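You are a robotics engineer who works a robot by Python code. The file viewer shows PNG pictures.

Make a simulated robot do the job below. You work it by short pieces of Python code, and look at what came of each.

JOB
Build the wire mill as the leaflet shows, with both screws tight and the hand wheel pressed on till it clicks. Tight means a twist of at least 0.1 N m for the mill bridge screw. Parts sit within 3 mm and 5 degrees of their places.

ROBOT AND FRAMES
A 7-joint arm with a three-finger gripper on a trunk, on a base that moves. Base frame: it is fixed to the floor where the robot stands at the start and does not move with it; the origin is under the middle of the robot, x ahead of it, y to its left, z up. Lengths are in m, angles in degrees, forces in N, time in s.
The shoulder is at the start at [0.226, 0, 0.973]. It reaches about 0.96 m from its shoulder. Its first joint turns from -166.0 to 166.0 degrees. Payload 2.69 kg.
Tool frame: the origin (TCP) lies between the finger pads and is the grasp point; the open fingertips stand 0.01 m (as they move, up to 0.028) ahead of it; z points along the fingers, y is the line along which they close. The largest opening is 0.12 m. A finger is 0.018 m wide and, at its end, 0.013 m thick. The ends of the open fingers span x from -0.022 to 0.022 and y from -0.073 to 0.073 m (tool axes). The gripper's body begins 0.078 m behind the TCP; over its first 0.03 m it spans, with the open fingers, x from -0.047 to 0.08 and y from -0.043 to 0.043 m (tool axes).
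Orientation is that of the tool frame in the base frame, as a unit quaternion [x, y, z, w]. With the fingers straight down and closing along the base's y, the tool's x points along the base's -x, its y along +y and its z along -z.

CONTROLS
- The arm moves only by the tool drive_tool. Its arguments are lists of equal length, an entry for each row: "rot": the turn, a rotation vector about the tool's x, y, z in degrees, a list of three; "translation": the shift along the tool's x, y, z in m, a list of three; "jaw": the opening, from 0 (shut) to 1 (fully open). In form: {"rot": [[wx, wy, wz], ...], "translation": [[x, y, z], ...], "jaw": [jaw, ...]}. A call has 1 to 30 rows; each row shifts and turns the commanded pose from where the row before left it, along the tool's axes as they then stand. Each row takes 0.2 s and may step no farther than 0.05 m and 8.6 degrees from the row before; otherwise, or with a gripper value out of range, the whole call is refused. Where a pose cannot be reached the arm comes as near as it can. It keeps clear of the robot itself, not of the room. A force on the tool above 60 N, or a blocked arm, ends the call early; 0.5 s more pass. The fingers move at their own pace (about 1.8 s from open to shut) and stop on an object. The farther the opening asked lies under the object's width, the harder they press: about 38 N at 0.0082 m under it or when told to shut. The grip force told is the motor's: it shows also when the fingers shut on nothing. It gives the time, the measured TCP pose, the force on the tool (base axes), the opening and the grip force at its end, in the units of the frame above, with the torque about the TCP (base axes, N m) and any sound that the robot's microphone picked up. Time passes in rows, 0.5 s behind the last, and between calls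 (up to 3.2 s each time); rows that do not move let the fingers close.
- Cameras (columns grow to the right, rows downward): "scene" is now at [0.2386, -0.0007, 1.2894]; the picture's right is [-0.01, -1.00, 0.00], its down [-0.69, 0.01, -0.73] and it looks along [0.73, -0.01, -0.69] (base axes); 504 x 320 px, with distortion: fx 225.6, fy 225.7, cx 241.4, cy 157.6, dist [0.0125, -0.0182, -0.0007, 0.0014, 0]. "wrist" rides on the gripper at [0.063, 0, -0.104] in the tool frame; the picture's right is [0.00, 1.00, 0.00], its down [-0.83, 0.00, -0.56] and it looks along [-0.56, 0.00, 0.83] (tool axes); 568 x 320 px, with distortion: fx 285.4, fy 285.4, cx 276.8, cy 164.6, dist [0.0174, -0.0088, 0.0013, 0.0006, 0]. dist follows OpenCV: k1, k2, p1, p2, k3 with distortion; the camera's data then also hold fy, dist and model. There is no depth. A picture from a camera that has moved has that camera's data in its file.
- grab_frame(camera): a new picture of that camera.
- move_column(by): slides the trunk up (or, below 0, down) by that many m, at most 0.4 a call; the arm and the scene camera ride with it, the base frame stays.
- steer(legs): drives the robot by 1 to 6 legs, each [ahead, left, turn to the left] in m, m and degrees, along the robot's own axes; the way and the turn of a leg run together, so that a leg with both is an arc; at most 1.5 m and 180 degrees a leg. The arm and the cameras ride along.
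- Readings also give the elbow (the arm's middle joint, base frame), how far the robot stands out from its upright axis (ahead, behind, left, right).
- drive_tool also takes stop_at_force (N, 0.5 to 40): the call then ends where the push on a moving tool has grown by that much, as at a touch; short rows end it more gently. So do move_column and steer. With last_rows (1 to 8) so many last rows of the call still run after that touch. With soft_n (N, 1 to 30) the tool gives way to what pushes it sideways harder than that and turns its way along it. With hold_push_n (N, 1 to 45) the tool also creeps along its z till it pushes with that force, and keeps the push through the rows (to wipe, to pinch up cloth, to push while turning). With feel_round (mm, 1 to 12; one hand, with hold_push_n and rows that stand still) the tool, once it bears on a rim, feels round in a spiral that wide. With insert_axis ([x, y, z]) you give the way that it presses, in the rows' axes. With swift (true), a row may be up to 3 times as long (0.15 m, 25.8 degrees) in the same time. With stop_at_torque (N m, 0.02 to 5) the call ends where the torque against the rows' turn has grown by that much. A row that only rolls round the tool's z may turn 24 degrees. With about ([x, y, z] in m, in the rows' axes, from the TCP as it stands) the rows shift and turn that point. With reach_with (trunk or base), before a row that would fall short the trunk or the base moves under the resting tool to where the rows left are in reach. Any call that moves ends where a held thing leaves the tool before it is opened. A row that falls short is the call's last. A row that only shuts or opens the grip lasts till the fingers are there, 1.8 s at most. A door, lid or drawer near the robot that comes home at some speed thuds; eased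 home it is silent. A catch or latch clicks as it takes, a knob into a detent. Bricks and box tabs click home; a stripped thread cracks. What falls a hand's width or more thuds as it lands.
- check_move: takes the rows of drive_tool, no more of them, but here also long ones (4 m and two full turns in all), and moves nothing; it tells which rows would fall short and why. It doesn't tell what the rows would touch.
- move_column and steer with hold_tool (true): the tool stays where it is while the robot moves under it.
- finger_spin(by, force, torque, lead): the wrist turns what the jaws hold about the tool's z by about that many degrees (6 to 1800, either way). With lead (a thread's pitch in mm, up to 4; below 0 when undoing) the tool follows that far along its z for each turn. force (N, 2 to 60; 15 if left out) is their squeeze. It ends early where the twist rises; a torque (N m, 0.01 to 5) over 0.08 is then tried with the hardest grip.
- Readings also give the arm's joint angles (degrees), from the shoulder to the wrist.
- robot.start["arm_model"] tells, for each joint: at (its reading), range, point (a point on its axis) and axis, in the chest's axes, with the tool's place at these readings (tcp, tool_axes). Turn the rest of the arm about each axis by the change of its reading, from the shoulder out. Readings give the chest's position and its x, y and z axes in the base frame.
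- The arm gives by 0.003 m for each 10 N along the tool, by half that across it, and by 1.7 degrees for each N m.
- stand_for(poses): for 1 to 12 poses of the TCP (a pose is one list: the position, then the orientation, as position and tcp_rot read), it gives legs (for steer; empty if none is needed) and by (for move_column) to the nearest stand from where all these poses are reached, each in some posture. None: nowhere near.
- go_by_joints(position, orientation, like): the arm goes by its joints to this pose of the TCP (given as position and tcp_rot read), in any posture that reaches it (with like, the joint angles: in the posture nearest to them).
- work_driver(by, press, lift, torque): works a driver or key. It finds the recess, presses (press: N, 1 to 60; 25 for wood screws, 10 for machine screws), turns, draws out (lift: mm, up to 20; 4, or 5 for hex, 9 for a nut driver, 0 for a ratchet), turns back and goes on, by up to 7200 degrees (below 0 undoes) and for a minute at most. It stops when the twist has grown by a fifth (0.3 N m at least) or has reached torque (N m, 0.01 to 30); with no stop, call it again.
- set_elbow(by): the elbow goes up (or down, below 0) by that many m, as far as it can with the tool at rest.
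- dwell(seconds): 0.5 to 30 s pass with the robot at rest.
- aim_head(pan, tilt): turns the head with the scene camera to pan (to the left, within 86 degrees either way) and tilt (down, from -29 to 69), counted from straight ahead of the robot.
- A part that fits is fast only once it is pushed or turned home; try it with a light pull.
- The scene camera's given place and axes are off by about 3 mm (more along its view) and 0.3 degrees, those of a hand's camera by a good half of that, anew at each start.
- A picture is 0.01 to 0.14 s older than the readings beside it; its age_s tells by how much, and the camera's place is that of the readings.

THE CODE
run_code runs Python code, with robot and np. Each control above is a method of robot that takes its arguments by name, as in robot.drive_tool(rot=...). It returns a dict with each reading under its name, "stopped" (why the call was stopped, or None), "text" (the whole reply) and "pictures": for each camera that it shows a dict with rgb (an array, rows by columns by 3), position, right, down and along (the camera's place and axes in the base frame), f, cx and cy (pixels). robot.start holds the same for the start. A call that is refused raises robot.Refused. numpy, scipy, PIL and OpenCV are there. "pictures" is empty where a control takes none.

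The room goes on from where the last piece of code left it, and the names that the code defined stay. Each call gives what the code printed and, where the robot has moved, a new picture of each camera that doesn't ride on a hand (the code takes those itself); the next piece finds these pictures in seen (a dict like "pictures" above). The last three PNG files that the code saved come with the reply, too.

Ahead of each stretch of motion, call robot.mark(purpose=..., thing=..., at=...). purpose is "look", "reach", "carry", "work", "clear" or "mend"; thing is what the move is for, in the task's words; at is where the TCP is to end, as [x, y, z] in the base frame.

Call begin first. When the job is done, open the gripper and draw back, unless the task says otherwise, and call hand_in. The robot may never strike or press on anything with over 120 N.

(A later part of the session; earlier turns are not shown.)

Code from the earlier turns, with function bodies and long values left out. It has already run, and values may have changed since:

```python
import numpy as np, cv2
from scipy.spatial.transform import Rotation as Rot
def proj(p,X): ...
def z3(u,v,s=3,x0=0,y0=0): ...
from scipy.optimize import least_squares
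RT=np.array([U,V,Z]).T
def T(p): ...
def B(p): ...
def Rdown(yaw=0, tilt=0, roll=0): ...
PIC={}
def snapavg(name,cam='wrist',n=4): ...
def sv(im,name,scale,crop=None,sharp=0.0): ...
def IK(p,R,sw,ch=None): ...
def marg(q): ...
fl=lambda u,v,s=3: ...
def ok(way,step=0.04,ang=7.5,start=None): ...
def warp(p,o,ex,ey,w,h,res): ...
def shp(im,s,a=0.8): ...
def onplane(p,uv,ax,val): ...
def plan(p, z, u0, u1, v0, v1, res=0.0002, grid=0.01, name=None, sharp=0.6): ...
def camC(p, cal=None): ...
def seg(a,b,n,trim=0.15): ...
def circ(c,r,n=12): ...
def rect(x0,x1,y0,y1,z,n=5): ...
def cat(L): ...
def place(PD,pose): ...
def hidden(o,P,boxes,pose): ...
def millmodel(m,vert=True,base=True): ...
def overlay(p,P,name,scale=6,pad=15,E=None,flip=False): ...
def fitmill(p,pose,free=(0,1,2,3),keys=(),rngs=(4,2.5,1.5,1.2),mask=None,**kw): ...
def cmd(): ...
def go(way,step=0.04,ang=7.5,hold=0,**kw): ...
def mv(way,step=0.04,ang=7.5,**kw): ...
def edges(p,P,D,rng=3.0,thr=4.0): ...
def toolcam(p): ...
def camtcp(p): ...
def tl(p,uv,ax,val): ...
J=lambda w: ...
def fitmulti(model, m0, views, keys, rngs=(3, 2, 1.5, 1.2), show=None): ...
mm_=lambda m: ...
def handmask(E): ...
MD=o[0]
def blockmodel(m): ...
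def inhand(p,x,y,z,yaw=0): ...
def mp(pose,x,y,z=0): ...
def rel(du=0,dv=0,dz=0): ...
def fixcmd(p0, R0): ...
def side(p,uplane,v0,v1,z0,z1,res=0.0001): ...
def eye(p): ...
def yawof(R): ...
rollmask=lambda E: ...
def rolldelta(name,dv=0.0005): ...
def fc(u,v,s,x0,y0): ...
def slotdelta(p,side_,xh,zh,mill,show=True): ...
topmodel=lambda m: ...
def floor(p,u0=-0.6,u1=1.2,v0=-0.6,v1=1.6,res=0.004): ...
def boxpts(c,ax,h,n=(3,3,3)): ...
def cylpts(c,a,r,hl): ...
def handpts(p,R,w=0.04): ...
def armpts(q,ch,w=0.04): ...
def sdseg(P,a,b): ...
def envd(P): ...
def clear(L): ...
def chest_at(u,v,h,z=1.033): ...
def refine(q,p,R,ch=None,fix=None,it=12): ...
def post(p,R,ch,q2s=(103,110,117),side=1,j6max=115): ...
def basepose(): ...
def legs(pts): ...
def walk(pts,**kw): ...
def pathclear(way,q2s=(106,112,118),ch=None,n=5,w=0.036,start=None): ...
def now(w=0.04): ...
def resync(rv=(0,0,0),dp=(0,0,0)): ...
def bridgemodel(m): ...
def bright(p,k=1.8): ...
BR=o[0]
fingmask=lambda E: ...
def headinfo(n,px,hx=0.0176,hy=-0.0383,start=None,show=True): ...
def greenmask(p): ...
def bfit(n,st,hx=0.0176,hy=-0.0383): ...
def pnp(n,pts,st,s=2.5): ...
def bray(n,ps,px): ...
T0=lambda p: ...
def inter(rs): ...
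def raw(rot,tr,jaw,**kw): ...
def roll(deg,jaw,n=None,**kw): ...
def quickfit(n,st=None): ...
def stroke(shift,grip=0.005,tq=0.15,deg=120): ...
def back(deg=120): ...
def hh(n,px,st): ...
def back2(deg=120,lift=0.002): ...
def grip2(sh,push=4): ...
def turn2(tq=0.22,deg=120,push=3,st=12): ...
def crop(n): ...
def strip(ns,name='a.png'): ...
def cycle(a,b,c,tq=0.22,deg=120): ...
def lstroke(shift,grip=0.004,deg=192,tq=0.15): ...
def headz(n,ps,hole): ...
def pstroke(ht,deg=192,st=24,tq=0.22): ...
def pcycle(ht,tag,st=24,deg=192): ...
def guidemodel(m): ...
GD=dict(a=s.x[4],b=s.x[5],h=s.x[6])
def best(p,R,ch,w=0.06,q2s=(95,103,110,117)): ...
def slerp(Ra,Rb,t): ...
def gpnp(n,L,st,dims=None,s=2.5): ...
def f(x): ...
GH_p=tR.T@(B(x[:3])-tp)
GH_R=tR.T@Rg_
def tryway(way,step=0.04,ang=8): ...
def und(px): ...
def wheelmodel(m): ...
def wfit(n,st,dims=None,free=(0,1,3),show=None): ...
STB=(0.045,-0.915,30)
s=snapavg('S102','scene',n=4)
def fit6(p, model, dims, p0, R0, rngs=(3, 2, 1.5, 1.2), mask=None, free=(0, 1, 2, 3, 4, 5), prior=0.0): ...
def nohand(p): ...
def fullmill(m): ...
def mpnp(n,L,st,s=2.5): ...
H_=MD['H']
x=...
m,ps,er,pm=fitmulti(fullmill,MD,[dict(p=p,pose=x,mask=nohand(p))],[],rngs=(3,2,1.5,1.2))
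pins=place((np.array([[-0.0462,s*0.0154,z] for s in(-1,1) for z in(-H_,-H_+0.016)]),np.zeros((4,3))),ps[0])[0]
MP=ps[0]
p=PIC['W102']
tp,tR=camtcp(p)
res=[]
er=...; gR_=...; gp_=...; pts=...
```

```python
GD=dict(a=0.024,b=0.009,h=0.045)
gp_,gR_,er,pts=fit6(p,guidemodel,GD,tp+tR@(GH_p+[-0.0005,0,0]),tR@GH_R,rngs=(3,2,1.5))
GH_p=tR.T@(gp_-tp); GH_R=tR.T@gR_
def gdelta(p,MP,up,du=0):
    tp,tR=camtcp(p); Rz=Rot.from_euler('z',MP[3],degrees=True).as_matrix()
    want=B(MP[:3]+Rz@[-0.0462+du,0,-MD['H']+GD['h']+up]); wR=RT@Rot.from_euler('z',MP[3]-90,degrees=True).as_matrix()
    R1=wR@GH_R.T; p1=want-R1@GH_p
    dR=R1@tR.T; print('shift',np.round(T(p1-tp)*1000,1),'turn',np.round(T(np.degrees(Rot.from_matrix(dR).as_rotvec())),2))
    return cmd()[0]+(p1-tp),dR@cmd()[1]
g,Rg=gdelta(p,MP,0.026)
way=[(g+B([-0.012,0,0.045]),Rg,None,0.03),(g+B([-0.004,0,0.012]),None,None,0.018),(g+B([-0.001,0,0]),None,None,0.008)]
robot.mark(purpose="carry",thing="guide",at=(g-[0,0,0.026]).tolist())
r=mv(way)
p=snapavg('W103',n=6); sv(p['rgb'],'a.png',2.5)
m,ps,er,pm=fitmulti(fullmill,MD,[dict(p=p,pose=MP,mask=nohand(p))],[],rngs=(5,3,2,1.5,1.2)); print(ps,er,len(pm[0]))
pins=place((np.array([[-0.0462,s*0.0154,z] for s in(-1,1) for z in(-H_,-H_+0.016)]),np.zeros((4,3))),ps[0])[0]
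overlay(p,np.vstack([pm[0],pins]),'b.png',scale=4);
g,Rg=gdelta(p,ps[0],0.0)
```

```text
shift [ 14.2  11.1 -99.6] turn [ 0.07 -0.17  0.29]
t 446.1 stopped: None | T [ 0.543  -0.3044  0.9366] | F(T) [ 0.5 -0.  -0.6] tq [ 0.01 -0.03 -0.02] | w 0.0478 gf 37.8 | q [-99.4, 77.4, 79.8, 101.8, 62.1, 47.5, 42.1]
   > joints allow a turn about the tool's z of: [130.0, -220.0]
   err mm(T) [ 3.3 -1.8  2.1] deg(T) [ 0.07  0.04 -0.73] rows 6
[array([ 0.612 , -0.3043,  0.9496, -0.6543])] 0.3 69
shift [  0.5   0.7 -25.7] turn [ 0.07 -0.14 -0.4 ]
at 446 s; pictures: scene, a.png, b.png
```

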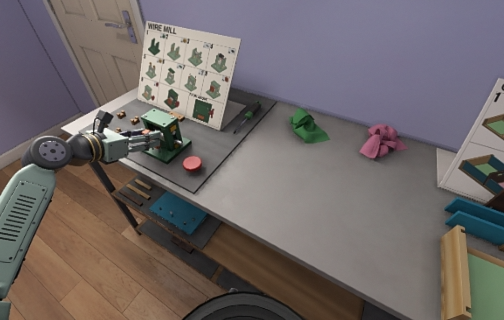

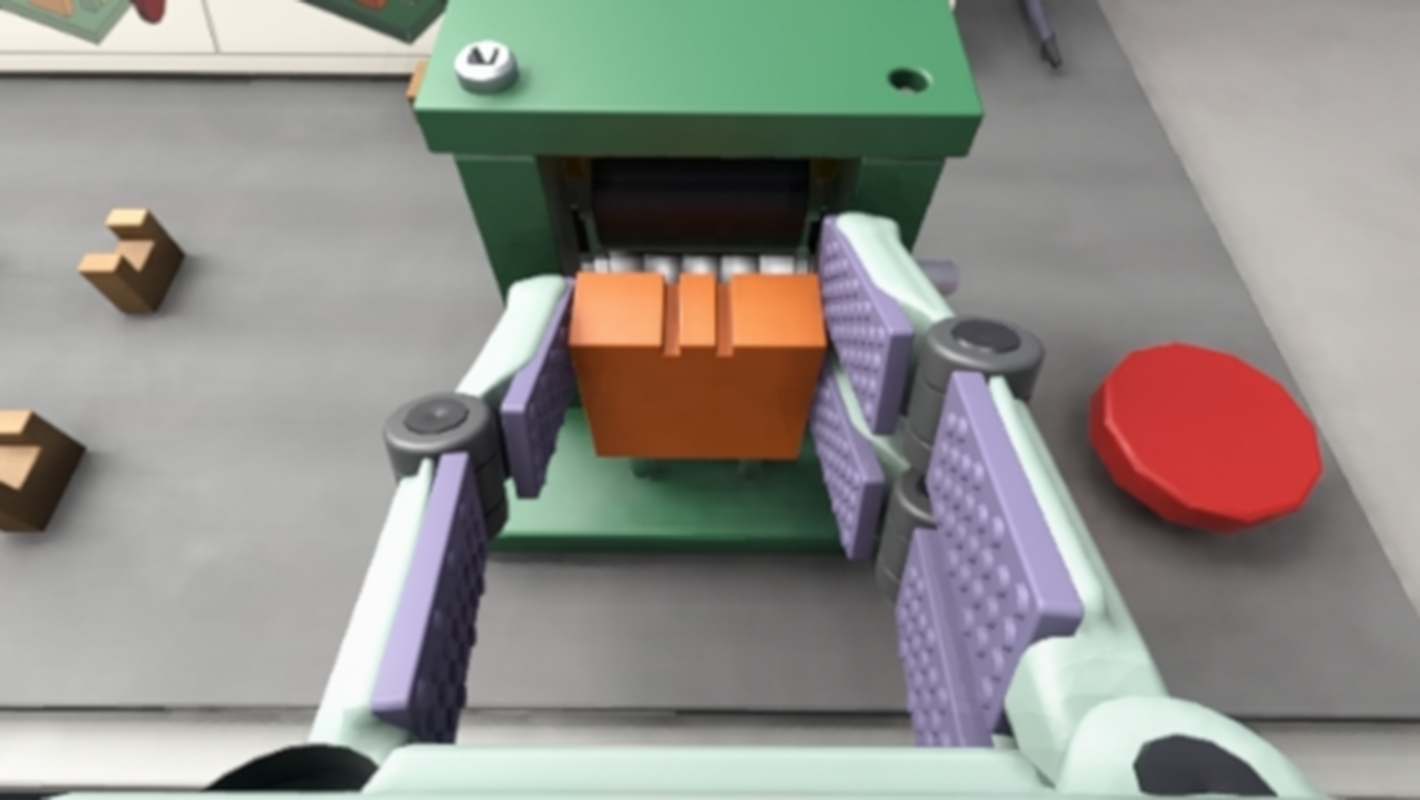

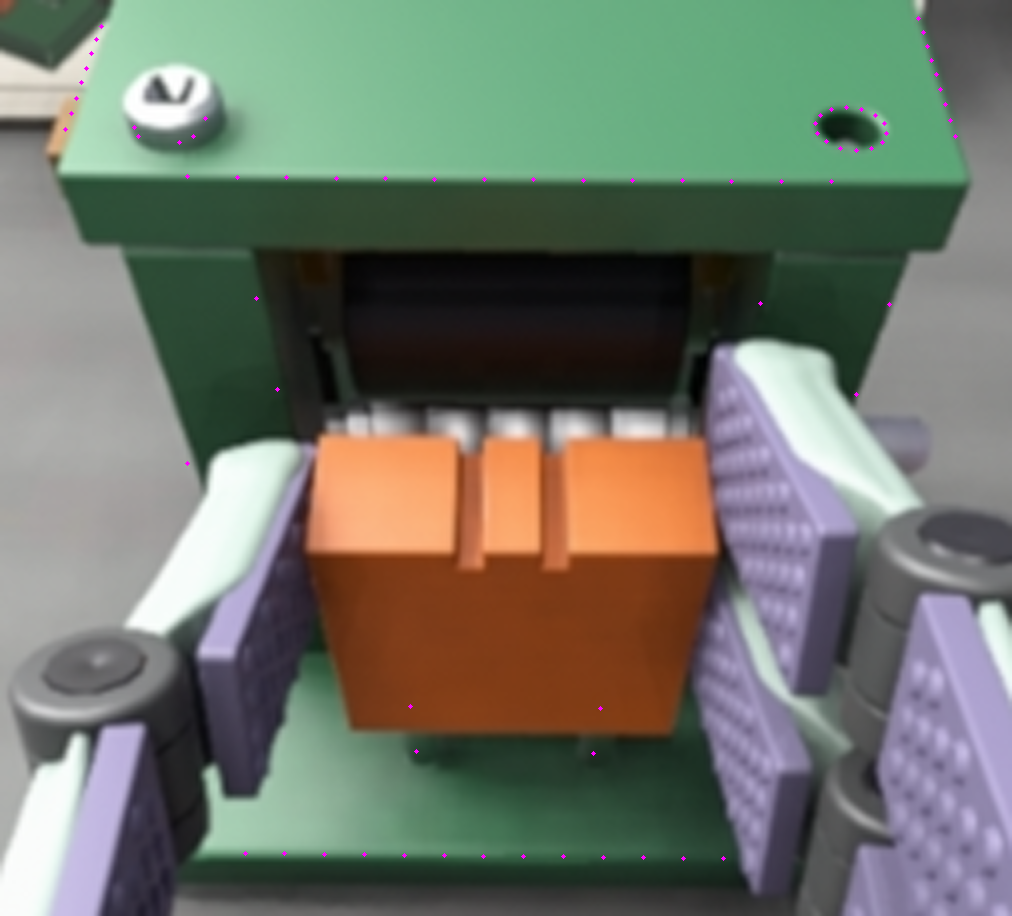

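```python
robot.mark(purpose="carry",thing="guide",at=g.tolist())
r=go([(g+[0,0,0.022],Rg,None,0.004),(g-[0,0,0.003],None,None)],step=0.003,stop_at_force=5)
if r['stopped']: fixcmd(g,Rg)
p=snapavg('W104',n=6); sv(p['rgb'],'a.png',2.5)
m,ps2,er,pm=fitmulti(fullmill,MD,[dict(p=p,pose=ps[0],mask=nohand(p))],[],rngs=(5,3,2,1.5,1.2)); print(ps2,er,len(pm[0]))
tp,tR=camtcp(p); gp_,gR_,er,pts=fit6(p,guidemodel,GD,tp+tR@GH_p,tR@GH_R,rngs=(3,2,1.5))
print('guide in hand',np.round(tR.T@(gp_-tp)*1000,1),np.round(np.degrees(Rot.from_matrix((tR@GH_R).T@gR_).as_rotvec()),2),er)
_=gdelta(p,ps2[0],0.0)
```

```text
t 448.9 stopped: stopped in row 10: the force on the tool changed by as much as was asked; the commanded pose now lies on the row's line, as far along as the tool got | T [ 0.5451 -0.3041  0.9128] | F(T) [ 0.6 -0.8 -0.4] tq [-0.02 -0.    0.02] | w 0.0478 gf 38.3 | q [-99.6, 74.6, 81.4, 101.2, 63.0, 47.1, 45.0]
   > joints allow a turn about the tool's z of: [130.0, -240.0]
   > stopped in row 10: the force on the tool changed by as much as was asked; the commanded pose now lies on the row's line, as far along as the tool got
   err mm(T) [ 4.9 -2.3  7. ] deg(T) [ 0.33 -0.24 -0.76] rows 10
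   (cmd reset to measured)
[array([ 0.6116, -0.3051,  0.9484, -0.7674])] 0.11 31
guide in hand [ 2.9  1.  22.4] [0.11 0.02 0.02] 0.12
shift [ 0.1 -0.1 -1.4] turn [-0.19  0.3   0.05]
at 449 s; pictures: scene, a.png
```

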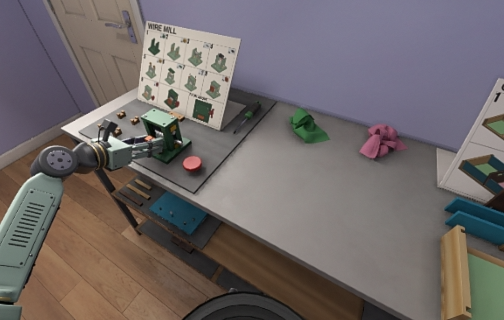

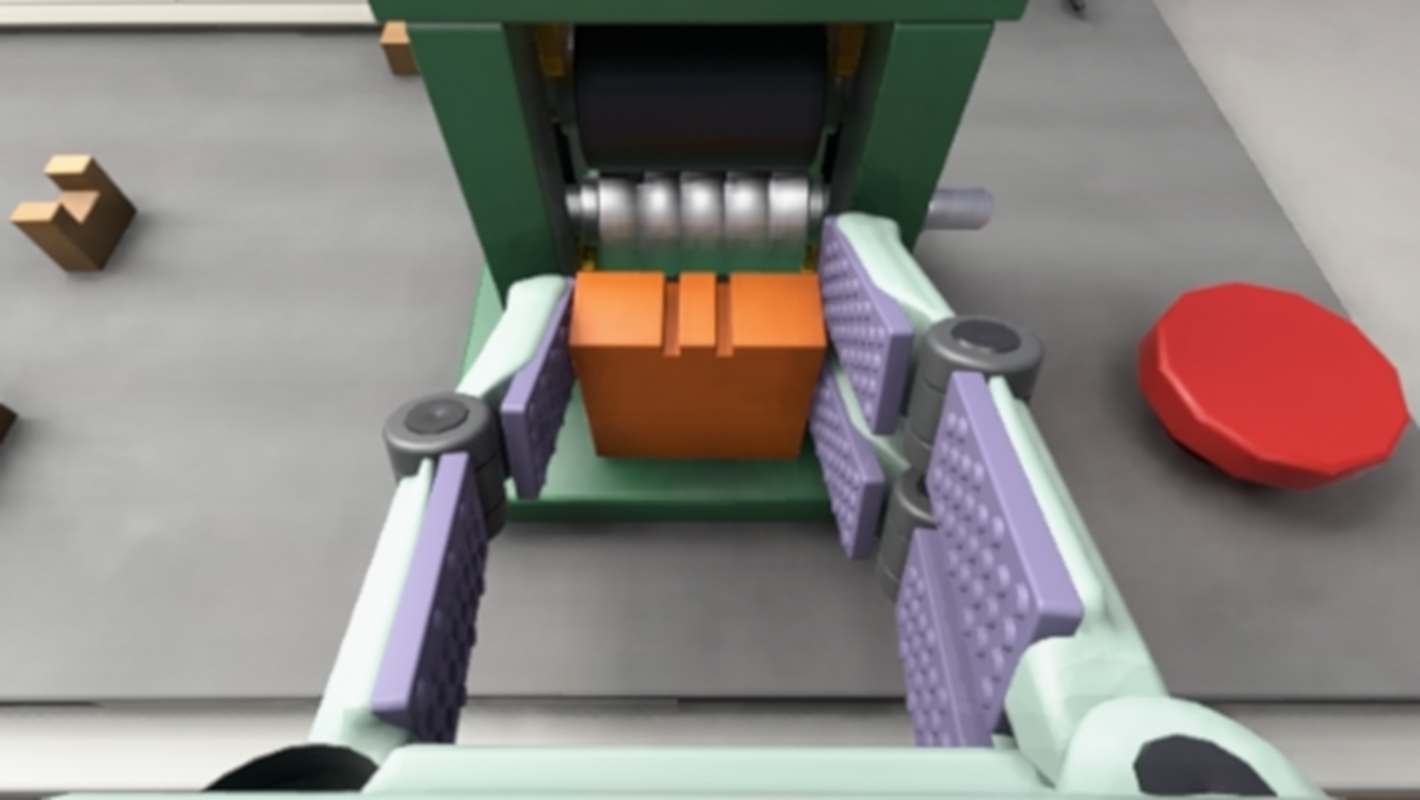

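```python
g=rel(0,0,-0.006)
robot.mark(purpose="work",thing="guide",at=rel(0,0,-0.002).tolist())
r=go([(g,None,None)],step=0.002,stop_at_force=10)
if r['stopped']: fixcmd(g,Rg)
p=snapavg('W105',n=6)
m,ps2,er,pm=fitmulti(fullmill,MD,[dict(p=p,pose=ps2[0],mask=nohand(p))],[],rngs=(5,3,2,1.5,1.2)); print(ps2,er,len(pm[0]))
_=gdelta(p,ps2[0],0.0)
im=np.hstack([PIC[n]['rgb'][90:220,190:360] for n in('W104','W105')]); sv(im,'a.png',5)
```

```text
t 449.8 stopped: None | T [ 0.5449 -0.3039  0.9107] | F(T) [1.1 0.1 8. ] tq [-0.13 -0.13 -0.07] | w 0.0478 gf 38.3 | q [-99.7, 74.2, 81.4, 101.1, 62.9, 46.9, 45.4]
   > joints allow a turn about the tool's z of: [130.0, -240.0]
   err mm(T) [ 4.8 -2.1  3.9] deg(T) [ 0.23 -0.74 -0.77] rows 3
[array([ 0.6121, -0.3035,  0.9489, -0.4405])] 0.09 30
shift [ 0.3 -0.4 -0.1] turn [-0.2   0.77  0.29]
at 450 s; pictures: scene, a.png
```

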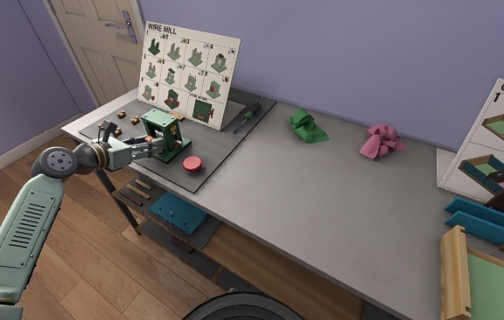

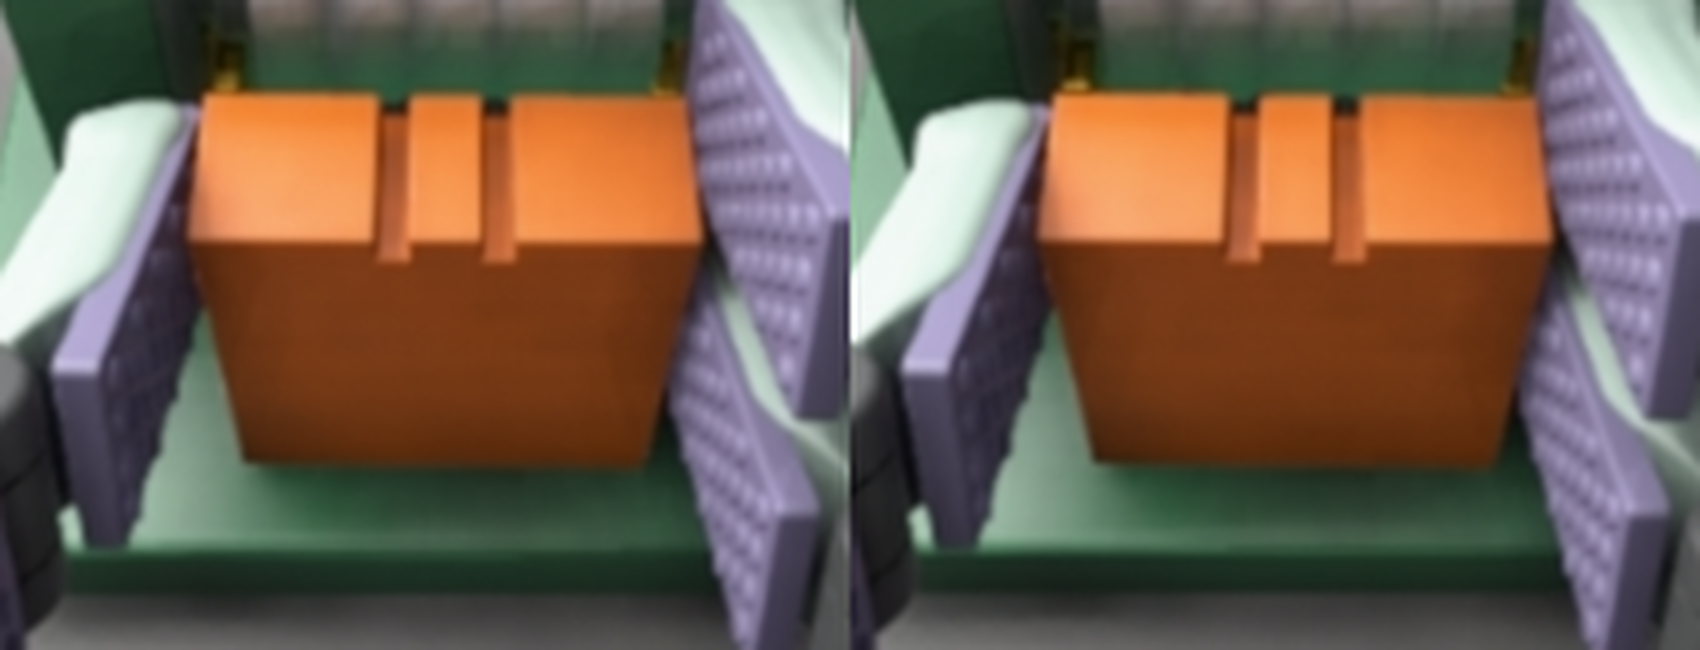

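```python
for r_ in (0.027,0.0275,0.028):
    WD=dict(r=r_,t=0.0105)
    for n in ['W103','W104','W85','W86']:
        ps,er,k=wfit(n,[0.571+(0.003 if n=='W85' else -0.003 if n=='W86' else 0),-0.441,0.8735,0],free=(0,1,2,3)); print(r_,n,np.round(ps,4),er,k)
WD=dict(r=0.0275,t=0.0105)
ps,er,k=wfit('W104',[0.571,-0.441,0.8735,0],free=(0,1,2,3),show='a.png')
sv(PIC['W61']['rgb'][::-1,::-1],'b.png',16,crop=(240,232,300,295),sharp=0.5)
```

```text
0.027 W103 [ 0.5718 -0.4394  0.8758 13.8293] 0.41 66
0.027 W104 [ 0.5708 -0.4394  0.8753 13.7417] 0.48 66
0.027 W85 [ 0.5745 -0.4371  0.8788 13.6123] 0.31 67
0.027 W86 [ 0.5705 -0.4393  0.8771 13.3437] 0.36 66
0.0275 W103 [ 0.5736 -0.442   0.8727 13.9522] 0.37 66
0.0275 W104 [ 0.5726 -0.442   0.8727 13.6175] 0.46 66
0.0275 W85 [ 0.5752 -0.4406  0.8748 13.7049] 0.29 67
0.0275 W86 [ 0.569  -0.4423  0.8731 13.3556] 0.32 66
0.028 W103 [ 0.5754 -0.4445  0.8697 13.9823] 0.33 66
0.028 W104 [ 0.5744 -0.4445  0.8702 13.8019] 0.4 65
0.028 W85 [ 0.576  -0.4442  0.8707 13.5562] 0.27 67
0.028 W86 [ 0.5674 -0.4452  0.8692 13.1915] 0.3 66
at 450 s; pictures: a.png, b.png
```

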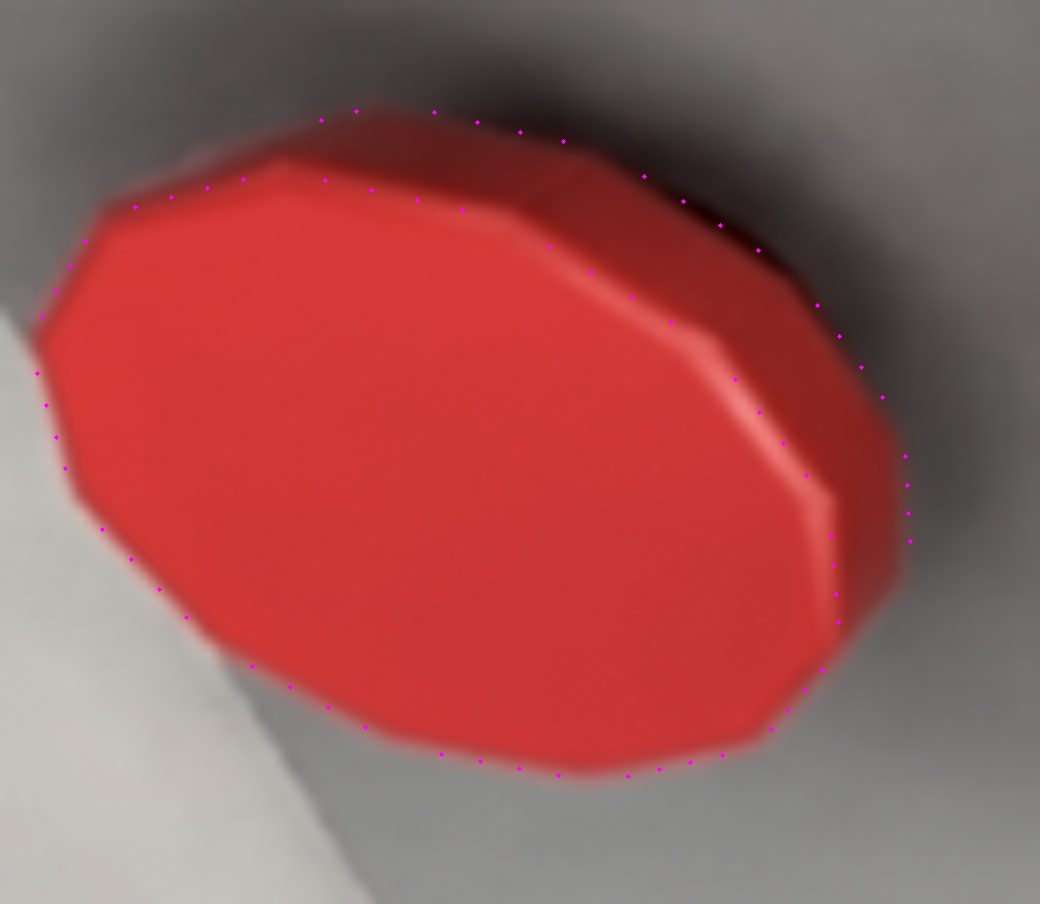

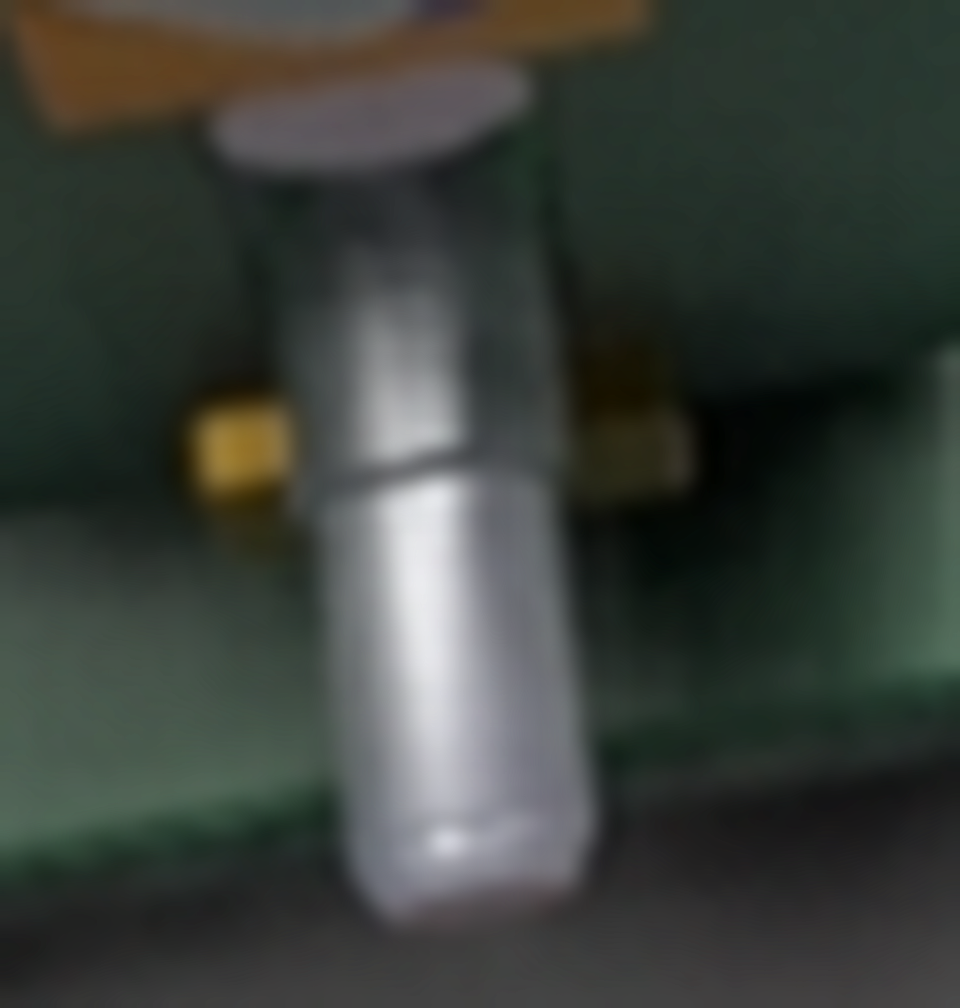

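```python
T1=40
Rw=Rdown(253.7,-T1); Rf=Rdown(90-0.35,90-T1)
SW=0.031-0.009; FW=np.array([-0.004,0.0012,SW])
pw=B([0.572,-0.441,0.8705])-Rw[:,2]*SW
prew=pw-Rw[:,2]*0.02+[0,0,0.022]
R0=cmd()[1]; p0=rel(0,0,0.003)
way=[(p0,None,J(0.050)),(None,None,J(0.062)),(p0-R0[:,2]*0.035+[0,0,0.005],None,None,0.018),(B([0.512,-0.37,0.955]),Rdown(198,-57),J(0.068)),(B([0.545,-0.445,0.945]),Rdown(232,-46),None),(prew,Rw,None)]
tryway(way,0.03,8); print(T(prew),T(pw))
pf=B([0.6095,-0.378,0.89])-Rf[:,2]*SW
for nm,(p_,R_) in dict(pick=(pw,Rw),press=(pf,Rf),prepress=(pf+B([0,-0.03,0]),Rf)).items():
    print(nm,[np.round(q).astype(int).tolist() for q in post(p_,R_,None,q2s=(90,97,105,112))])
    print({k:np.round((v@RT)[:,2].min(),3) for k,v in handpts(p_,R_,0.054).items()})
```

```text
16 every row is in reach
[ 0.5644 -0.4669  0.9247] [ 0.568  -0.4546  0.8874]
pick [[-72, 90, 85, 133, 126, 102, -99], [-72, 97, 88, 133, 122, 97, -103], [-72, 105, 91, 133, 118, 90, -107], [-72, 112, 94, 133, 116, 84, -110]]
{'body': np.float64(0.929), 'box': np.float64(0.912), 'cam': np.float64(0.988), 'fing': np.float64(0.852), 'knuck': np.float64(0.882), 'neck': np.float64(0.97)}
press [[-60, 90, 87, 118, 136, 112, 74], [-60, 97, 92, 118, 130, 107, 69], [-60, 105, 97, 118, 124, 100, 64], [-59, 112, 101, 118, 119, 94, 60]]
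{'body': np.float64(0.933), 'box': np.float64(0.969), 'cam': np.float64(0.892), 'fing': np.float64(0.869), 'knuck': np.float64(0.894), 'neck': np.float64(0.965)}
prepress [[-58, 90, 87, 121, 135, 115, 70], [-58, 97, 91, 121, 129, 110, 65], [-58, 105, 96, 121, 123, 104, 60], [-57, 112, 100, 121, 118, 98, 57]]
{'body': np.float64(0.933), 'box': np.float64(0.969), 'cam': np.float64(0.892), 'fing': np.float64(0.869), 'knuck': np.float64(0.894), 'neck': np.float64(0.965)}
at 450 s; pictures: scene
```

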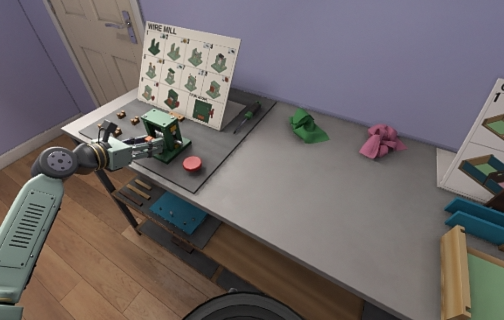

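```python
robot.mark(purpose="clear",thing="guide",at=way[2][0].tolist())
r=mv(way[:3],0.03,8)
p=snapavg('W106',n=4); sv(p['rgb'],'b.png',2.5)
robot.mark(purpose="reach",thing="hand wheel",at=pw.tolist())
r=mv(way[3:],0.03,7)
p=snapavg('W107',n=6); sv(p['rgb'],'a.png',2.5)
ps,er,k=wfit('W107',[0.572,-0.441,0.8735,0],free=(0,1,2,3),show='c.png'); print(ps,er,k, T(r['elbow']))
```

```text
t 451.4 stopped: None | T [ 0.5136 -0.3023  0.9287] | F(T) [ 0.2 -0.1  0. ] tq [0.01 0.01 0.01] | w 0.0623 gf 0.2 | q [-103.3, 75.2, 79.4, 102.4, 60.8, 50.5, 45.8]
   > joints allow a turn about the tool's z of: [130.0, -220.0]
   err mm(T) [ 5.3 -0.4 -0.7] deg(T) [ 0.27 -0.23 -0.67] rows 5
t 454.4 stopped: None | T [ 0.5685 -0.4684  0.9246] | F(T) [-0.3  1.7  0.3] tq [-0.02  0.02  0.04] | w 0.0686 gf 0.1 | q [-72.9, 107.9, 85.5, 133.8, 113.0, 91.2, -105.9]
   > joints allow a turn about the tool's z of: [70.0, -80.0]
   err mm(T) [ 4.  -1.5 -0.1] deg(T) [ 0.26 -0.19 -0.77] rows 13
[ 0.5745 -0.4409  0.8632 13.2856] 0.1 48 [ 0.1959 -0.4627  1.1501]
at 454 s; pictures: scene, b.png, a.png, c.png
```

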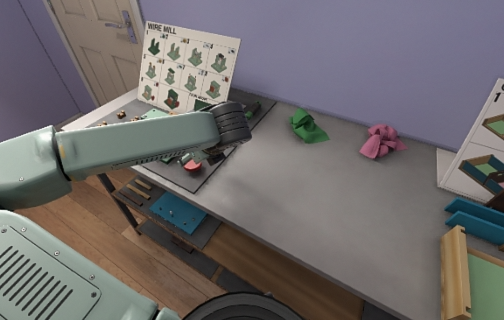

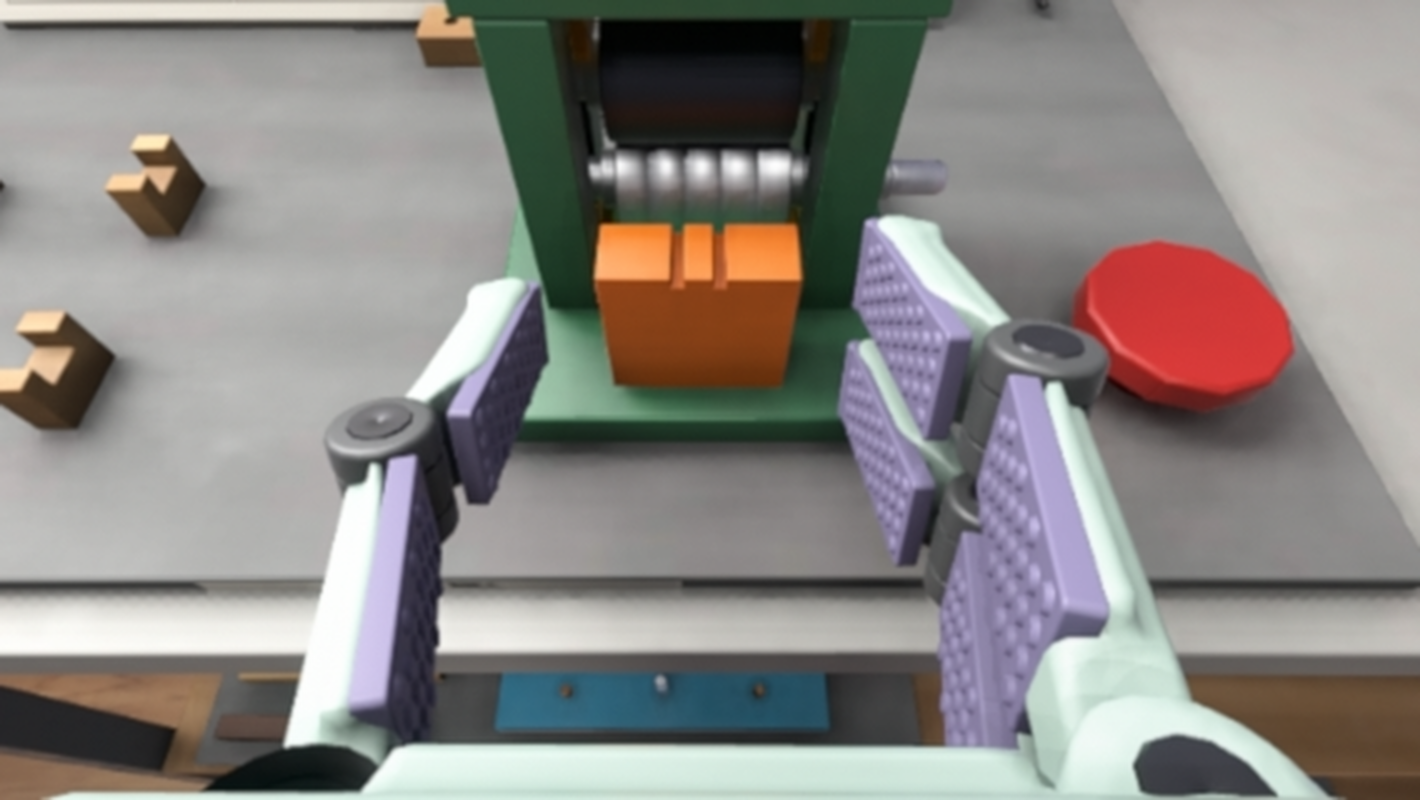

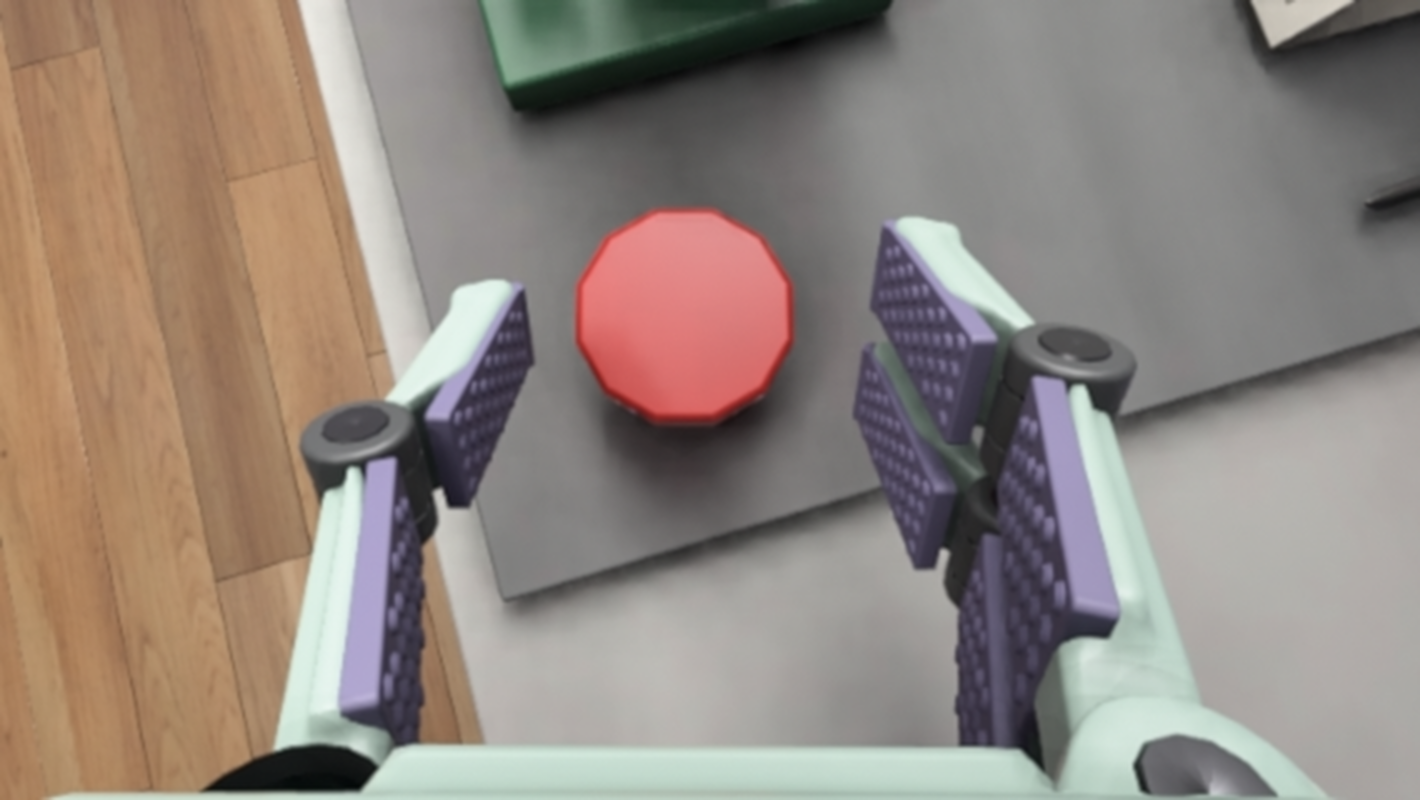

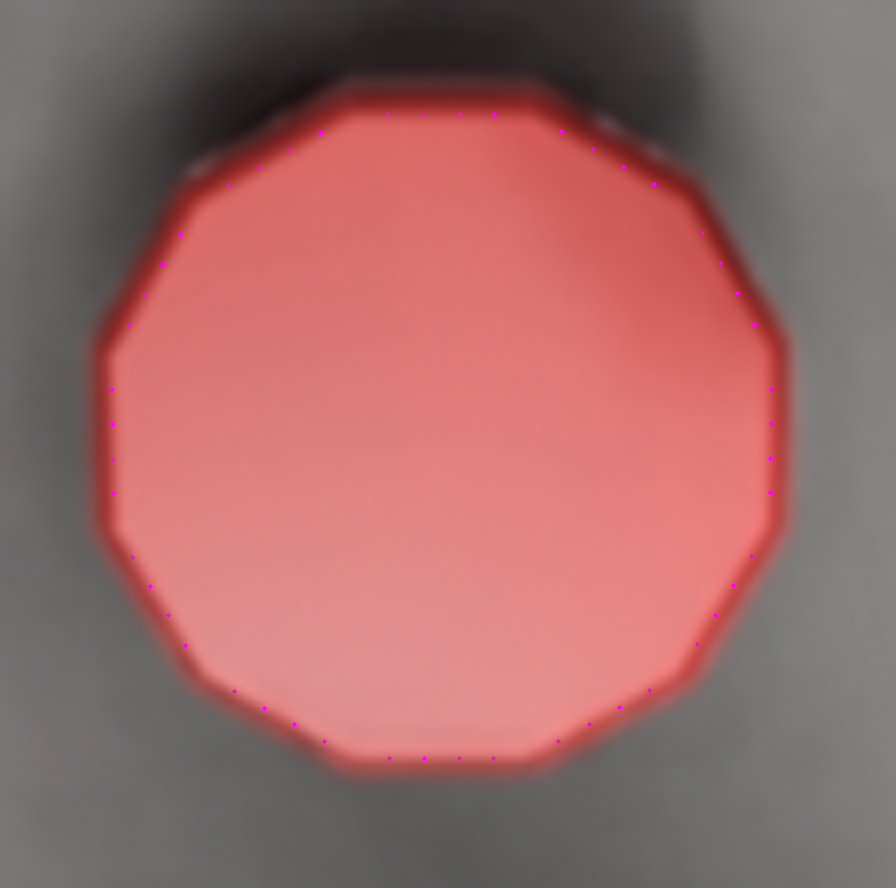

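```python
p=PIC['W107']; tp,tR=camtcp(p)
WI=dict(r=0.026,t=0.0105)
ps,er,k=wfit('W107',[0.5745,-0.441,0.8735,0],dims=WI,free=(0,1,2,3)); print(ps,er,k)
Rw_=Rdown(270+ps[3]-30,-T1); dR=Rw_@tR.T
want=B([ps[0],ps[1],0.8705])-Rw_@FW; d=want-tp
print('turn',np.round(T(np.degrees(Rot.from_matrix(dR).as_rotvec())),2),'shift',T(d)*1000)
Rg=dR@cmd()[1]; gfin=cmd()[0]+d
robot.mark(purpose="reach",thing="hand wheel",at=gfin.tolist())
r=mv([(gfin+[0,0,0.012]-Rg[:,2]*0.002,Rg,J(0.066),0.013),(gfin+[0,0,0.001],None,None,0.004)],stop_at_force=3.5)
if r['stopped']: fixcmd(gfin,Rg)
p=snapavg('W108',n=6); sv(p['rgb'],'a.png',2.5)
ps,er,k=wfit('W108',ps,dims=WI,free=(0,1,2,3),show='c.png'); print(ps,er,k)
tp,tR=camtcp(p); print('disc middle in tool',np.round((tR.T@(B([ps[0],ps[1],ps[2]-0.0053])-tp)-[-0.004,0.0012,0])*1000,1))
```

```text
[ 0.5739 -0.4433  0.873  13.3708] 0.11 48
turn [-0.14  0.19  0.54] shift [  1.3134  14.0475 -33.475 ]
t 456.5 stopped: None | T [ 0.5691 -0.4532  0.8913] | F(T) [-0.4 -0.3  0.3] tq [-0.01 -0.05 -0.02] | w 0.0663 gf 0.0 | q [-72.5, 105.6, 90.8, 132.9, 118.1, 89.4, -106.7]
   > joints allow a turn about the tool's z of: [80.0, -80.0]
   err mm(T) [ 3.3 -0.4 -0.9] deg(T) [ 0.32 -0.23 -0.66] rows 6
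[ 0.5732 -0.4432  0.8727 13.1923] 0.12 48
disc middle in tool [-2.4  0.8 25.4]
at 456 s; pictures: scene, a.png, c.png
```

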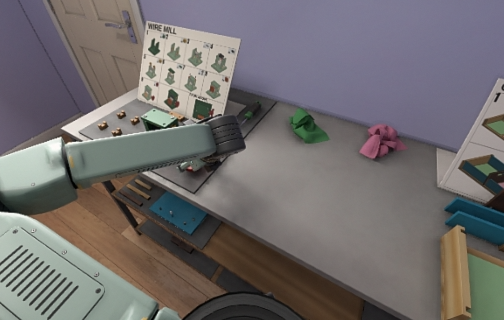

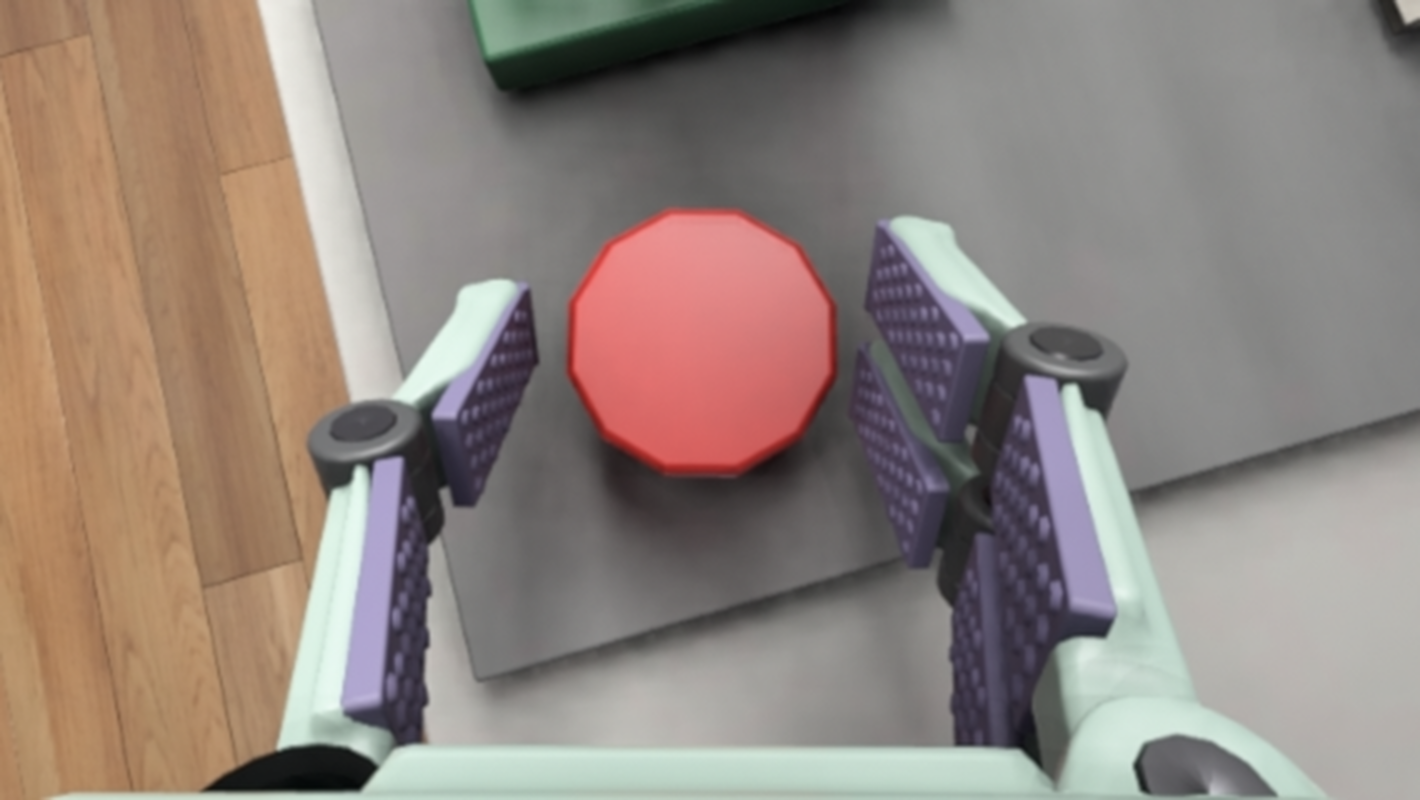

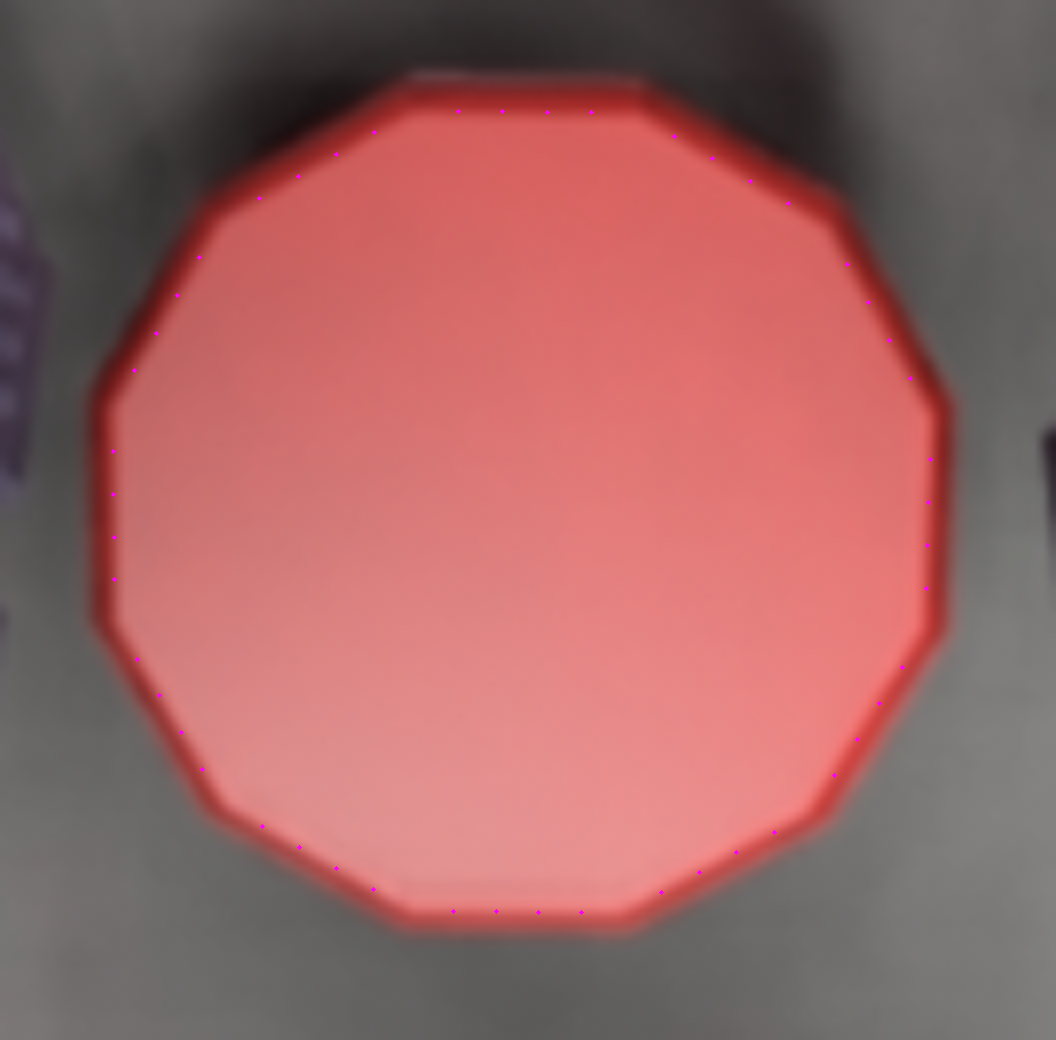

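```python
R=cmd()[1]; g=cmd()[0]+R@np.array([-0.0015,0.0006,0.0027])
r=go([(g,None,J(0.060))],step=0.0016,stop_at_force=3)
if r['stopped']: fixcmd(g,R)
snapavg('W109',n=3)
r=go([(None,None,J(0.040))])
p=snapavg('W110',n=6); sv(p['rgb'],'a.png',2.5)
ps,er,k=wfit('W110',ps,dims=WI,free=(0,1,2,3)); print(ps,er,k)
tp,tR=camtcp(p); print('disc middle in tool',np.round((tR.T@(B([ps[0],ps[1],ps[2]-0.0053])-tp)-[-0.004,0.0012,0])*1000,1))
```

```text
t 457.2 stopped: None | T [ 0.5703 -0.4527  0.8886] | F(T) [ 0.7 -1.2  0. ] tq [-0.02  0.01  0.01] | w 0.0595 gf 0.0 | q [-72.3, 105.3, 91.4, 132.8, 118.5, 89.3, -106.9]
   > joints allow a turn about the tool's z of: [80.0, -80.0]
   err mm(T) [ 3.8 -0.2 -0.6] deg(T) [ 0.32 -0.23 -0.66] rows 2
t 458.2 stopped: None | T [ 0.5703 -0.4528  0.8887] | F(T) [0.1 0.2 0.4] tq [ 0.03  0.01 -0.01] | w 0.0548 gf 37.5 | q [-72.3, 105.3, 91.4, 132.8, 118.5, 89.3, -106.9]
   > mean force: [0.34, -0.05, 0.1]
   > joints allow a turn about the tool's z of: [80.0, -80.0]
   err mm(T) [ 3.9 -0.3 -0.5] deg(T) [ 0.27 -0.37 -0.72] rows 1
[ 0.5731 -0.4427  0.8724 12.8727] 0.12 48
disc middle in tool [-0.7 -0.2 22.6]
at 458 s; pictures: scene, a.png
```

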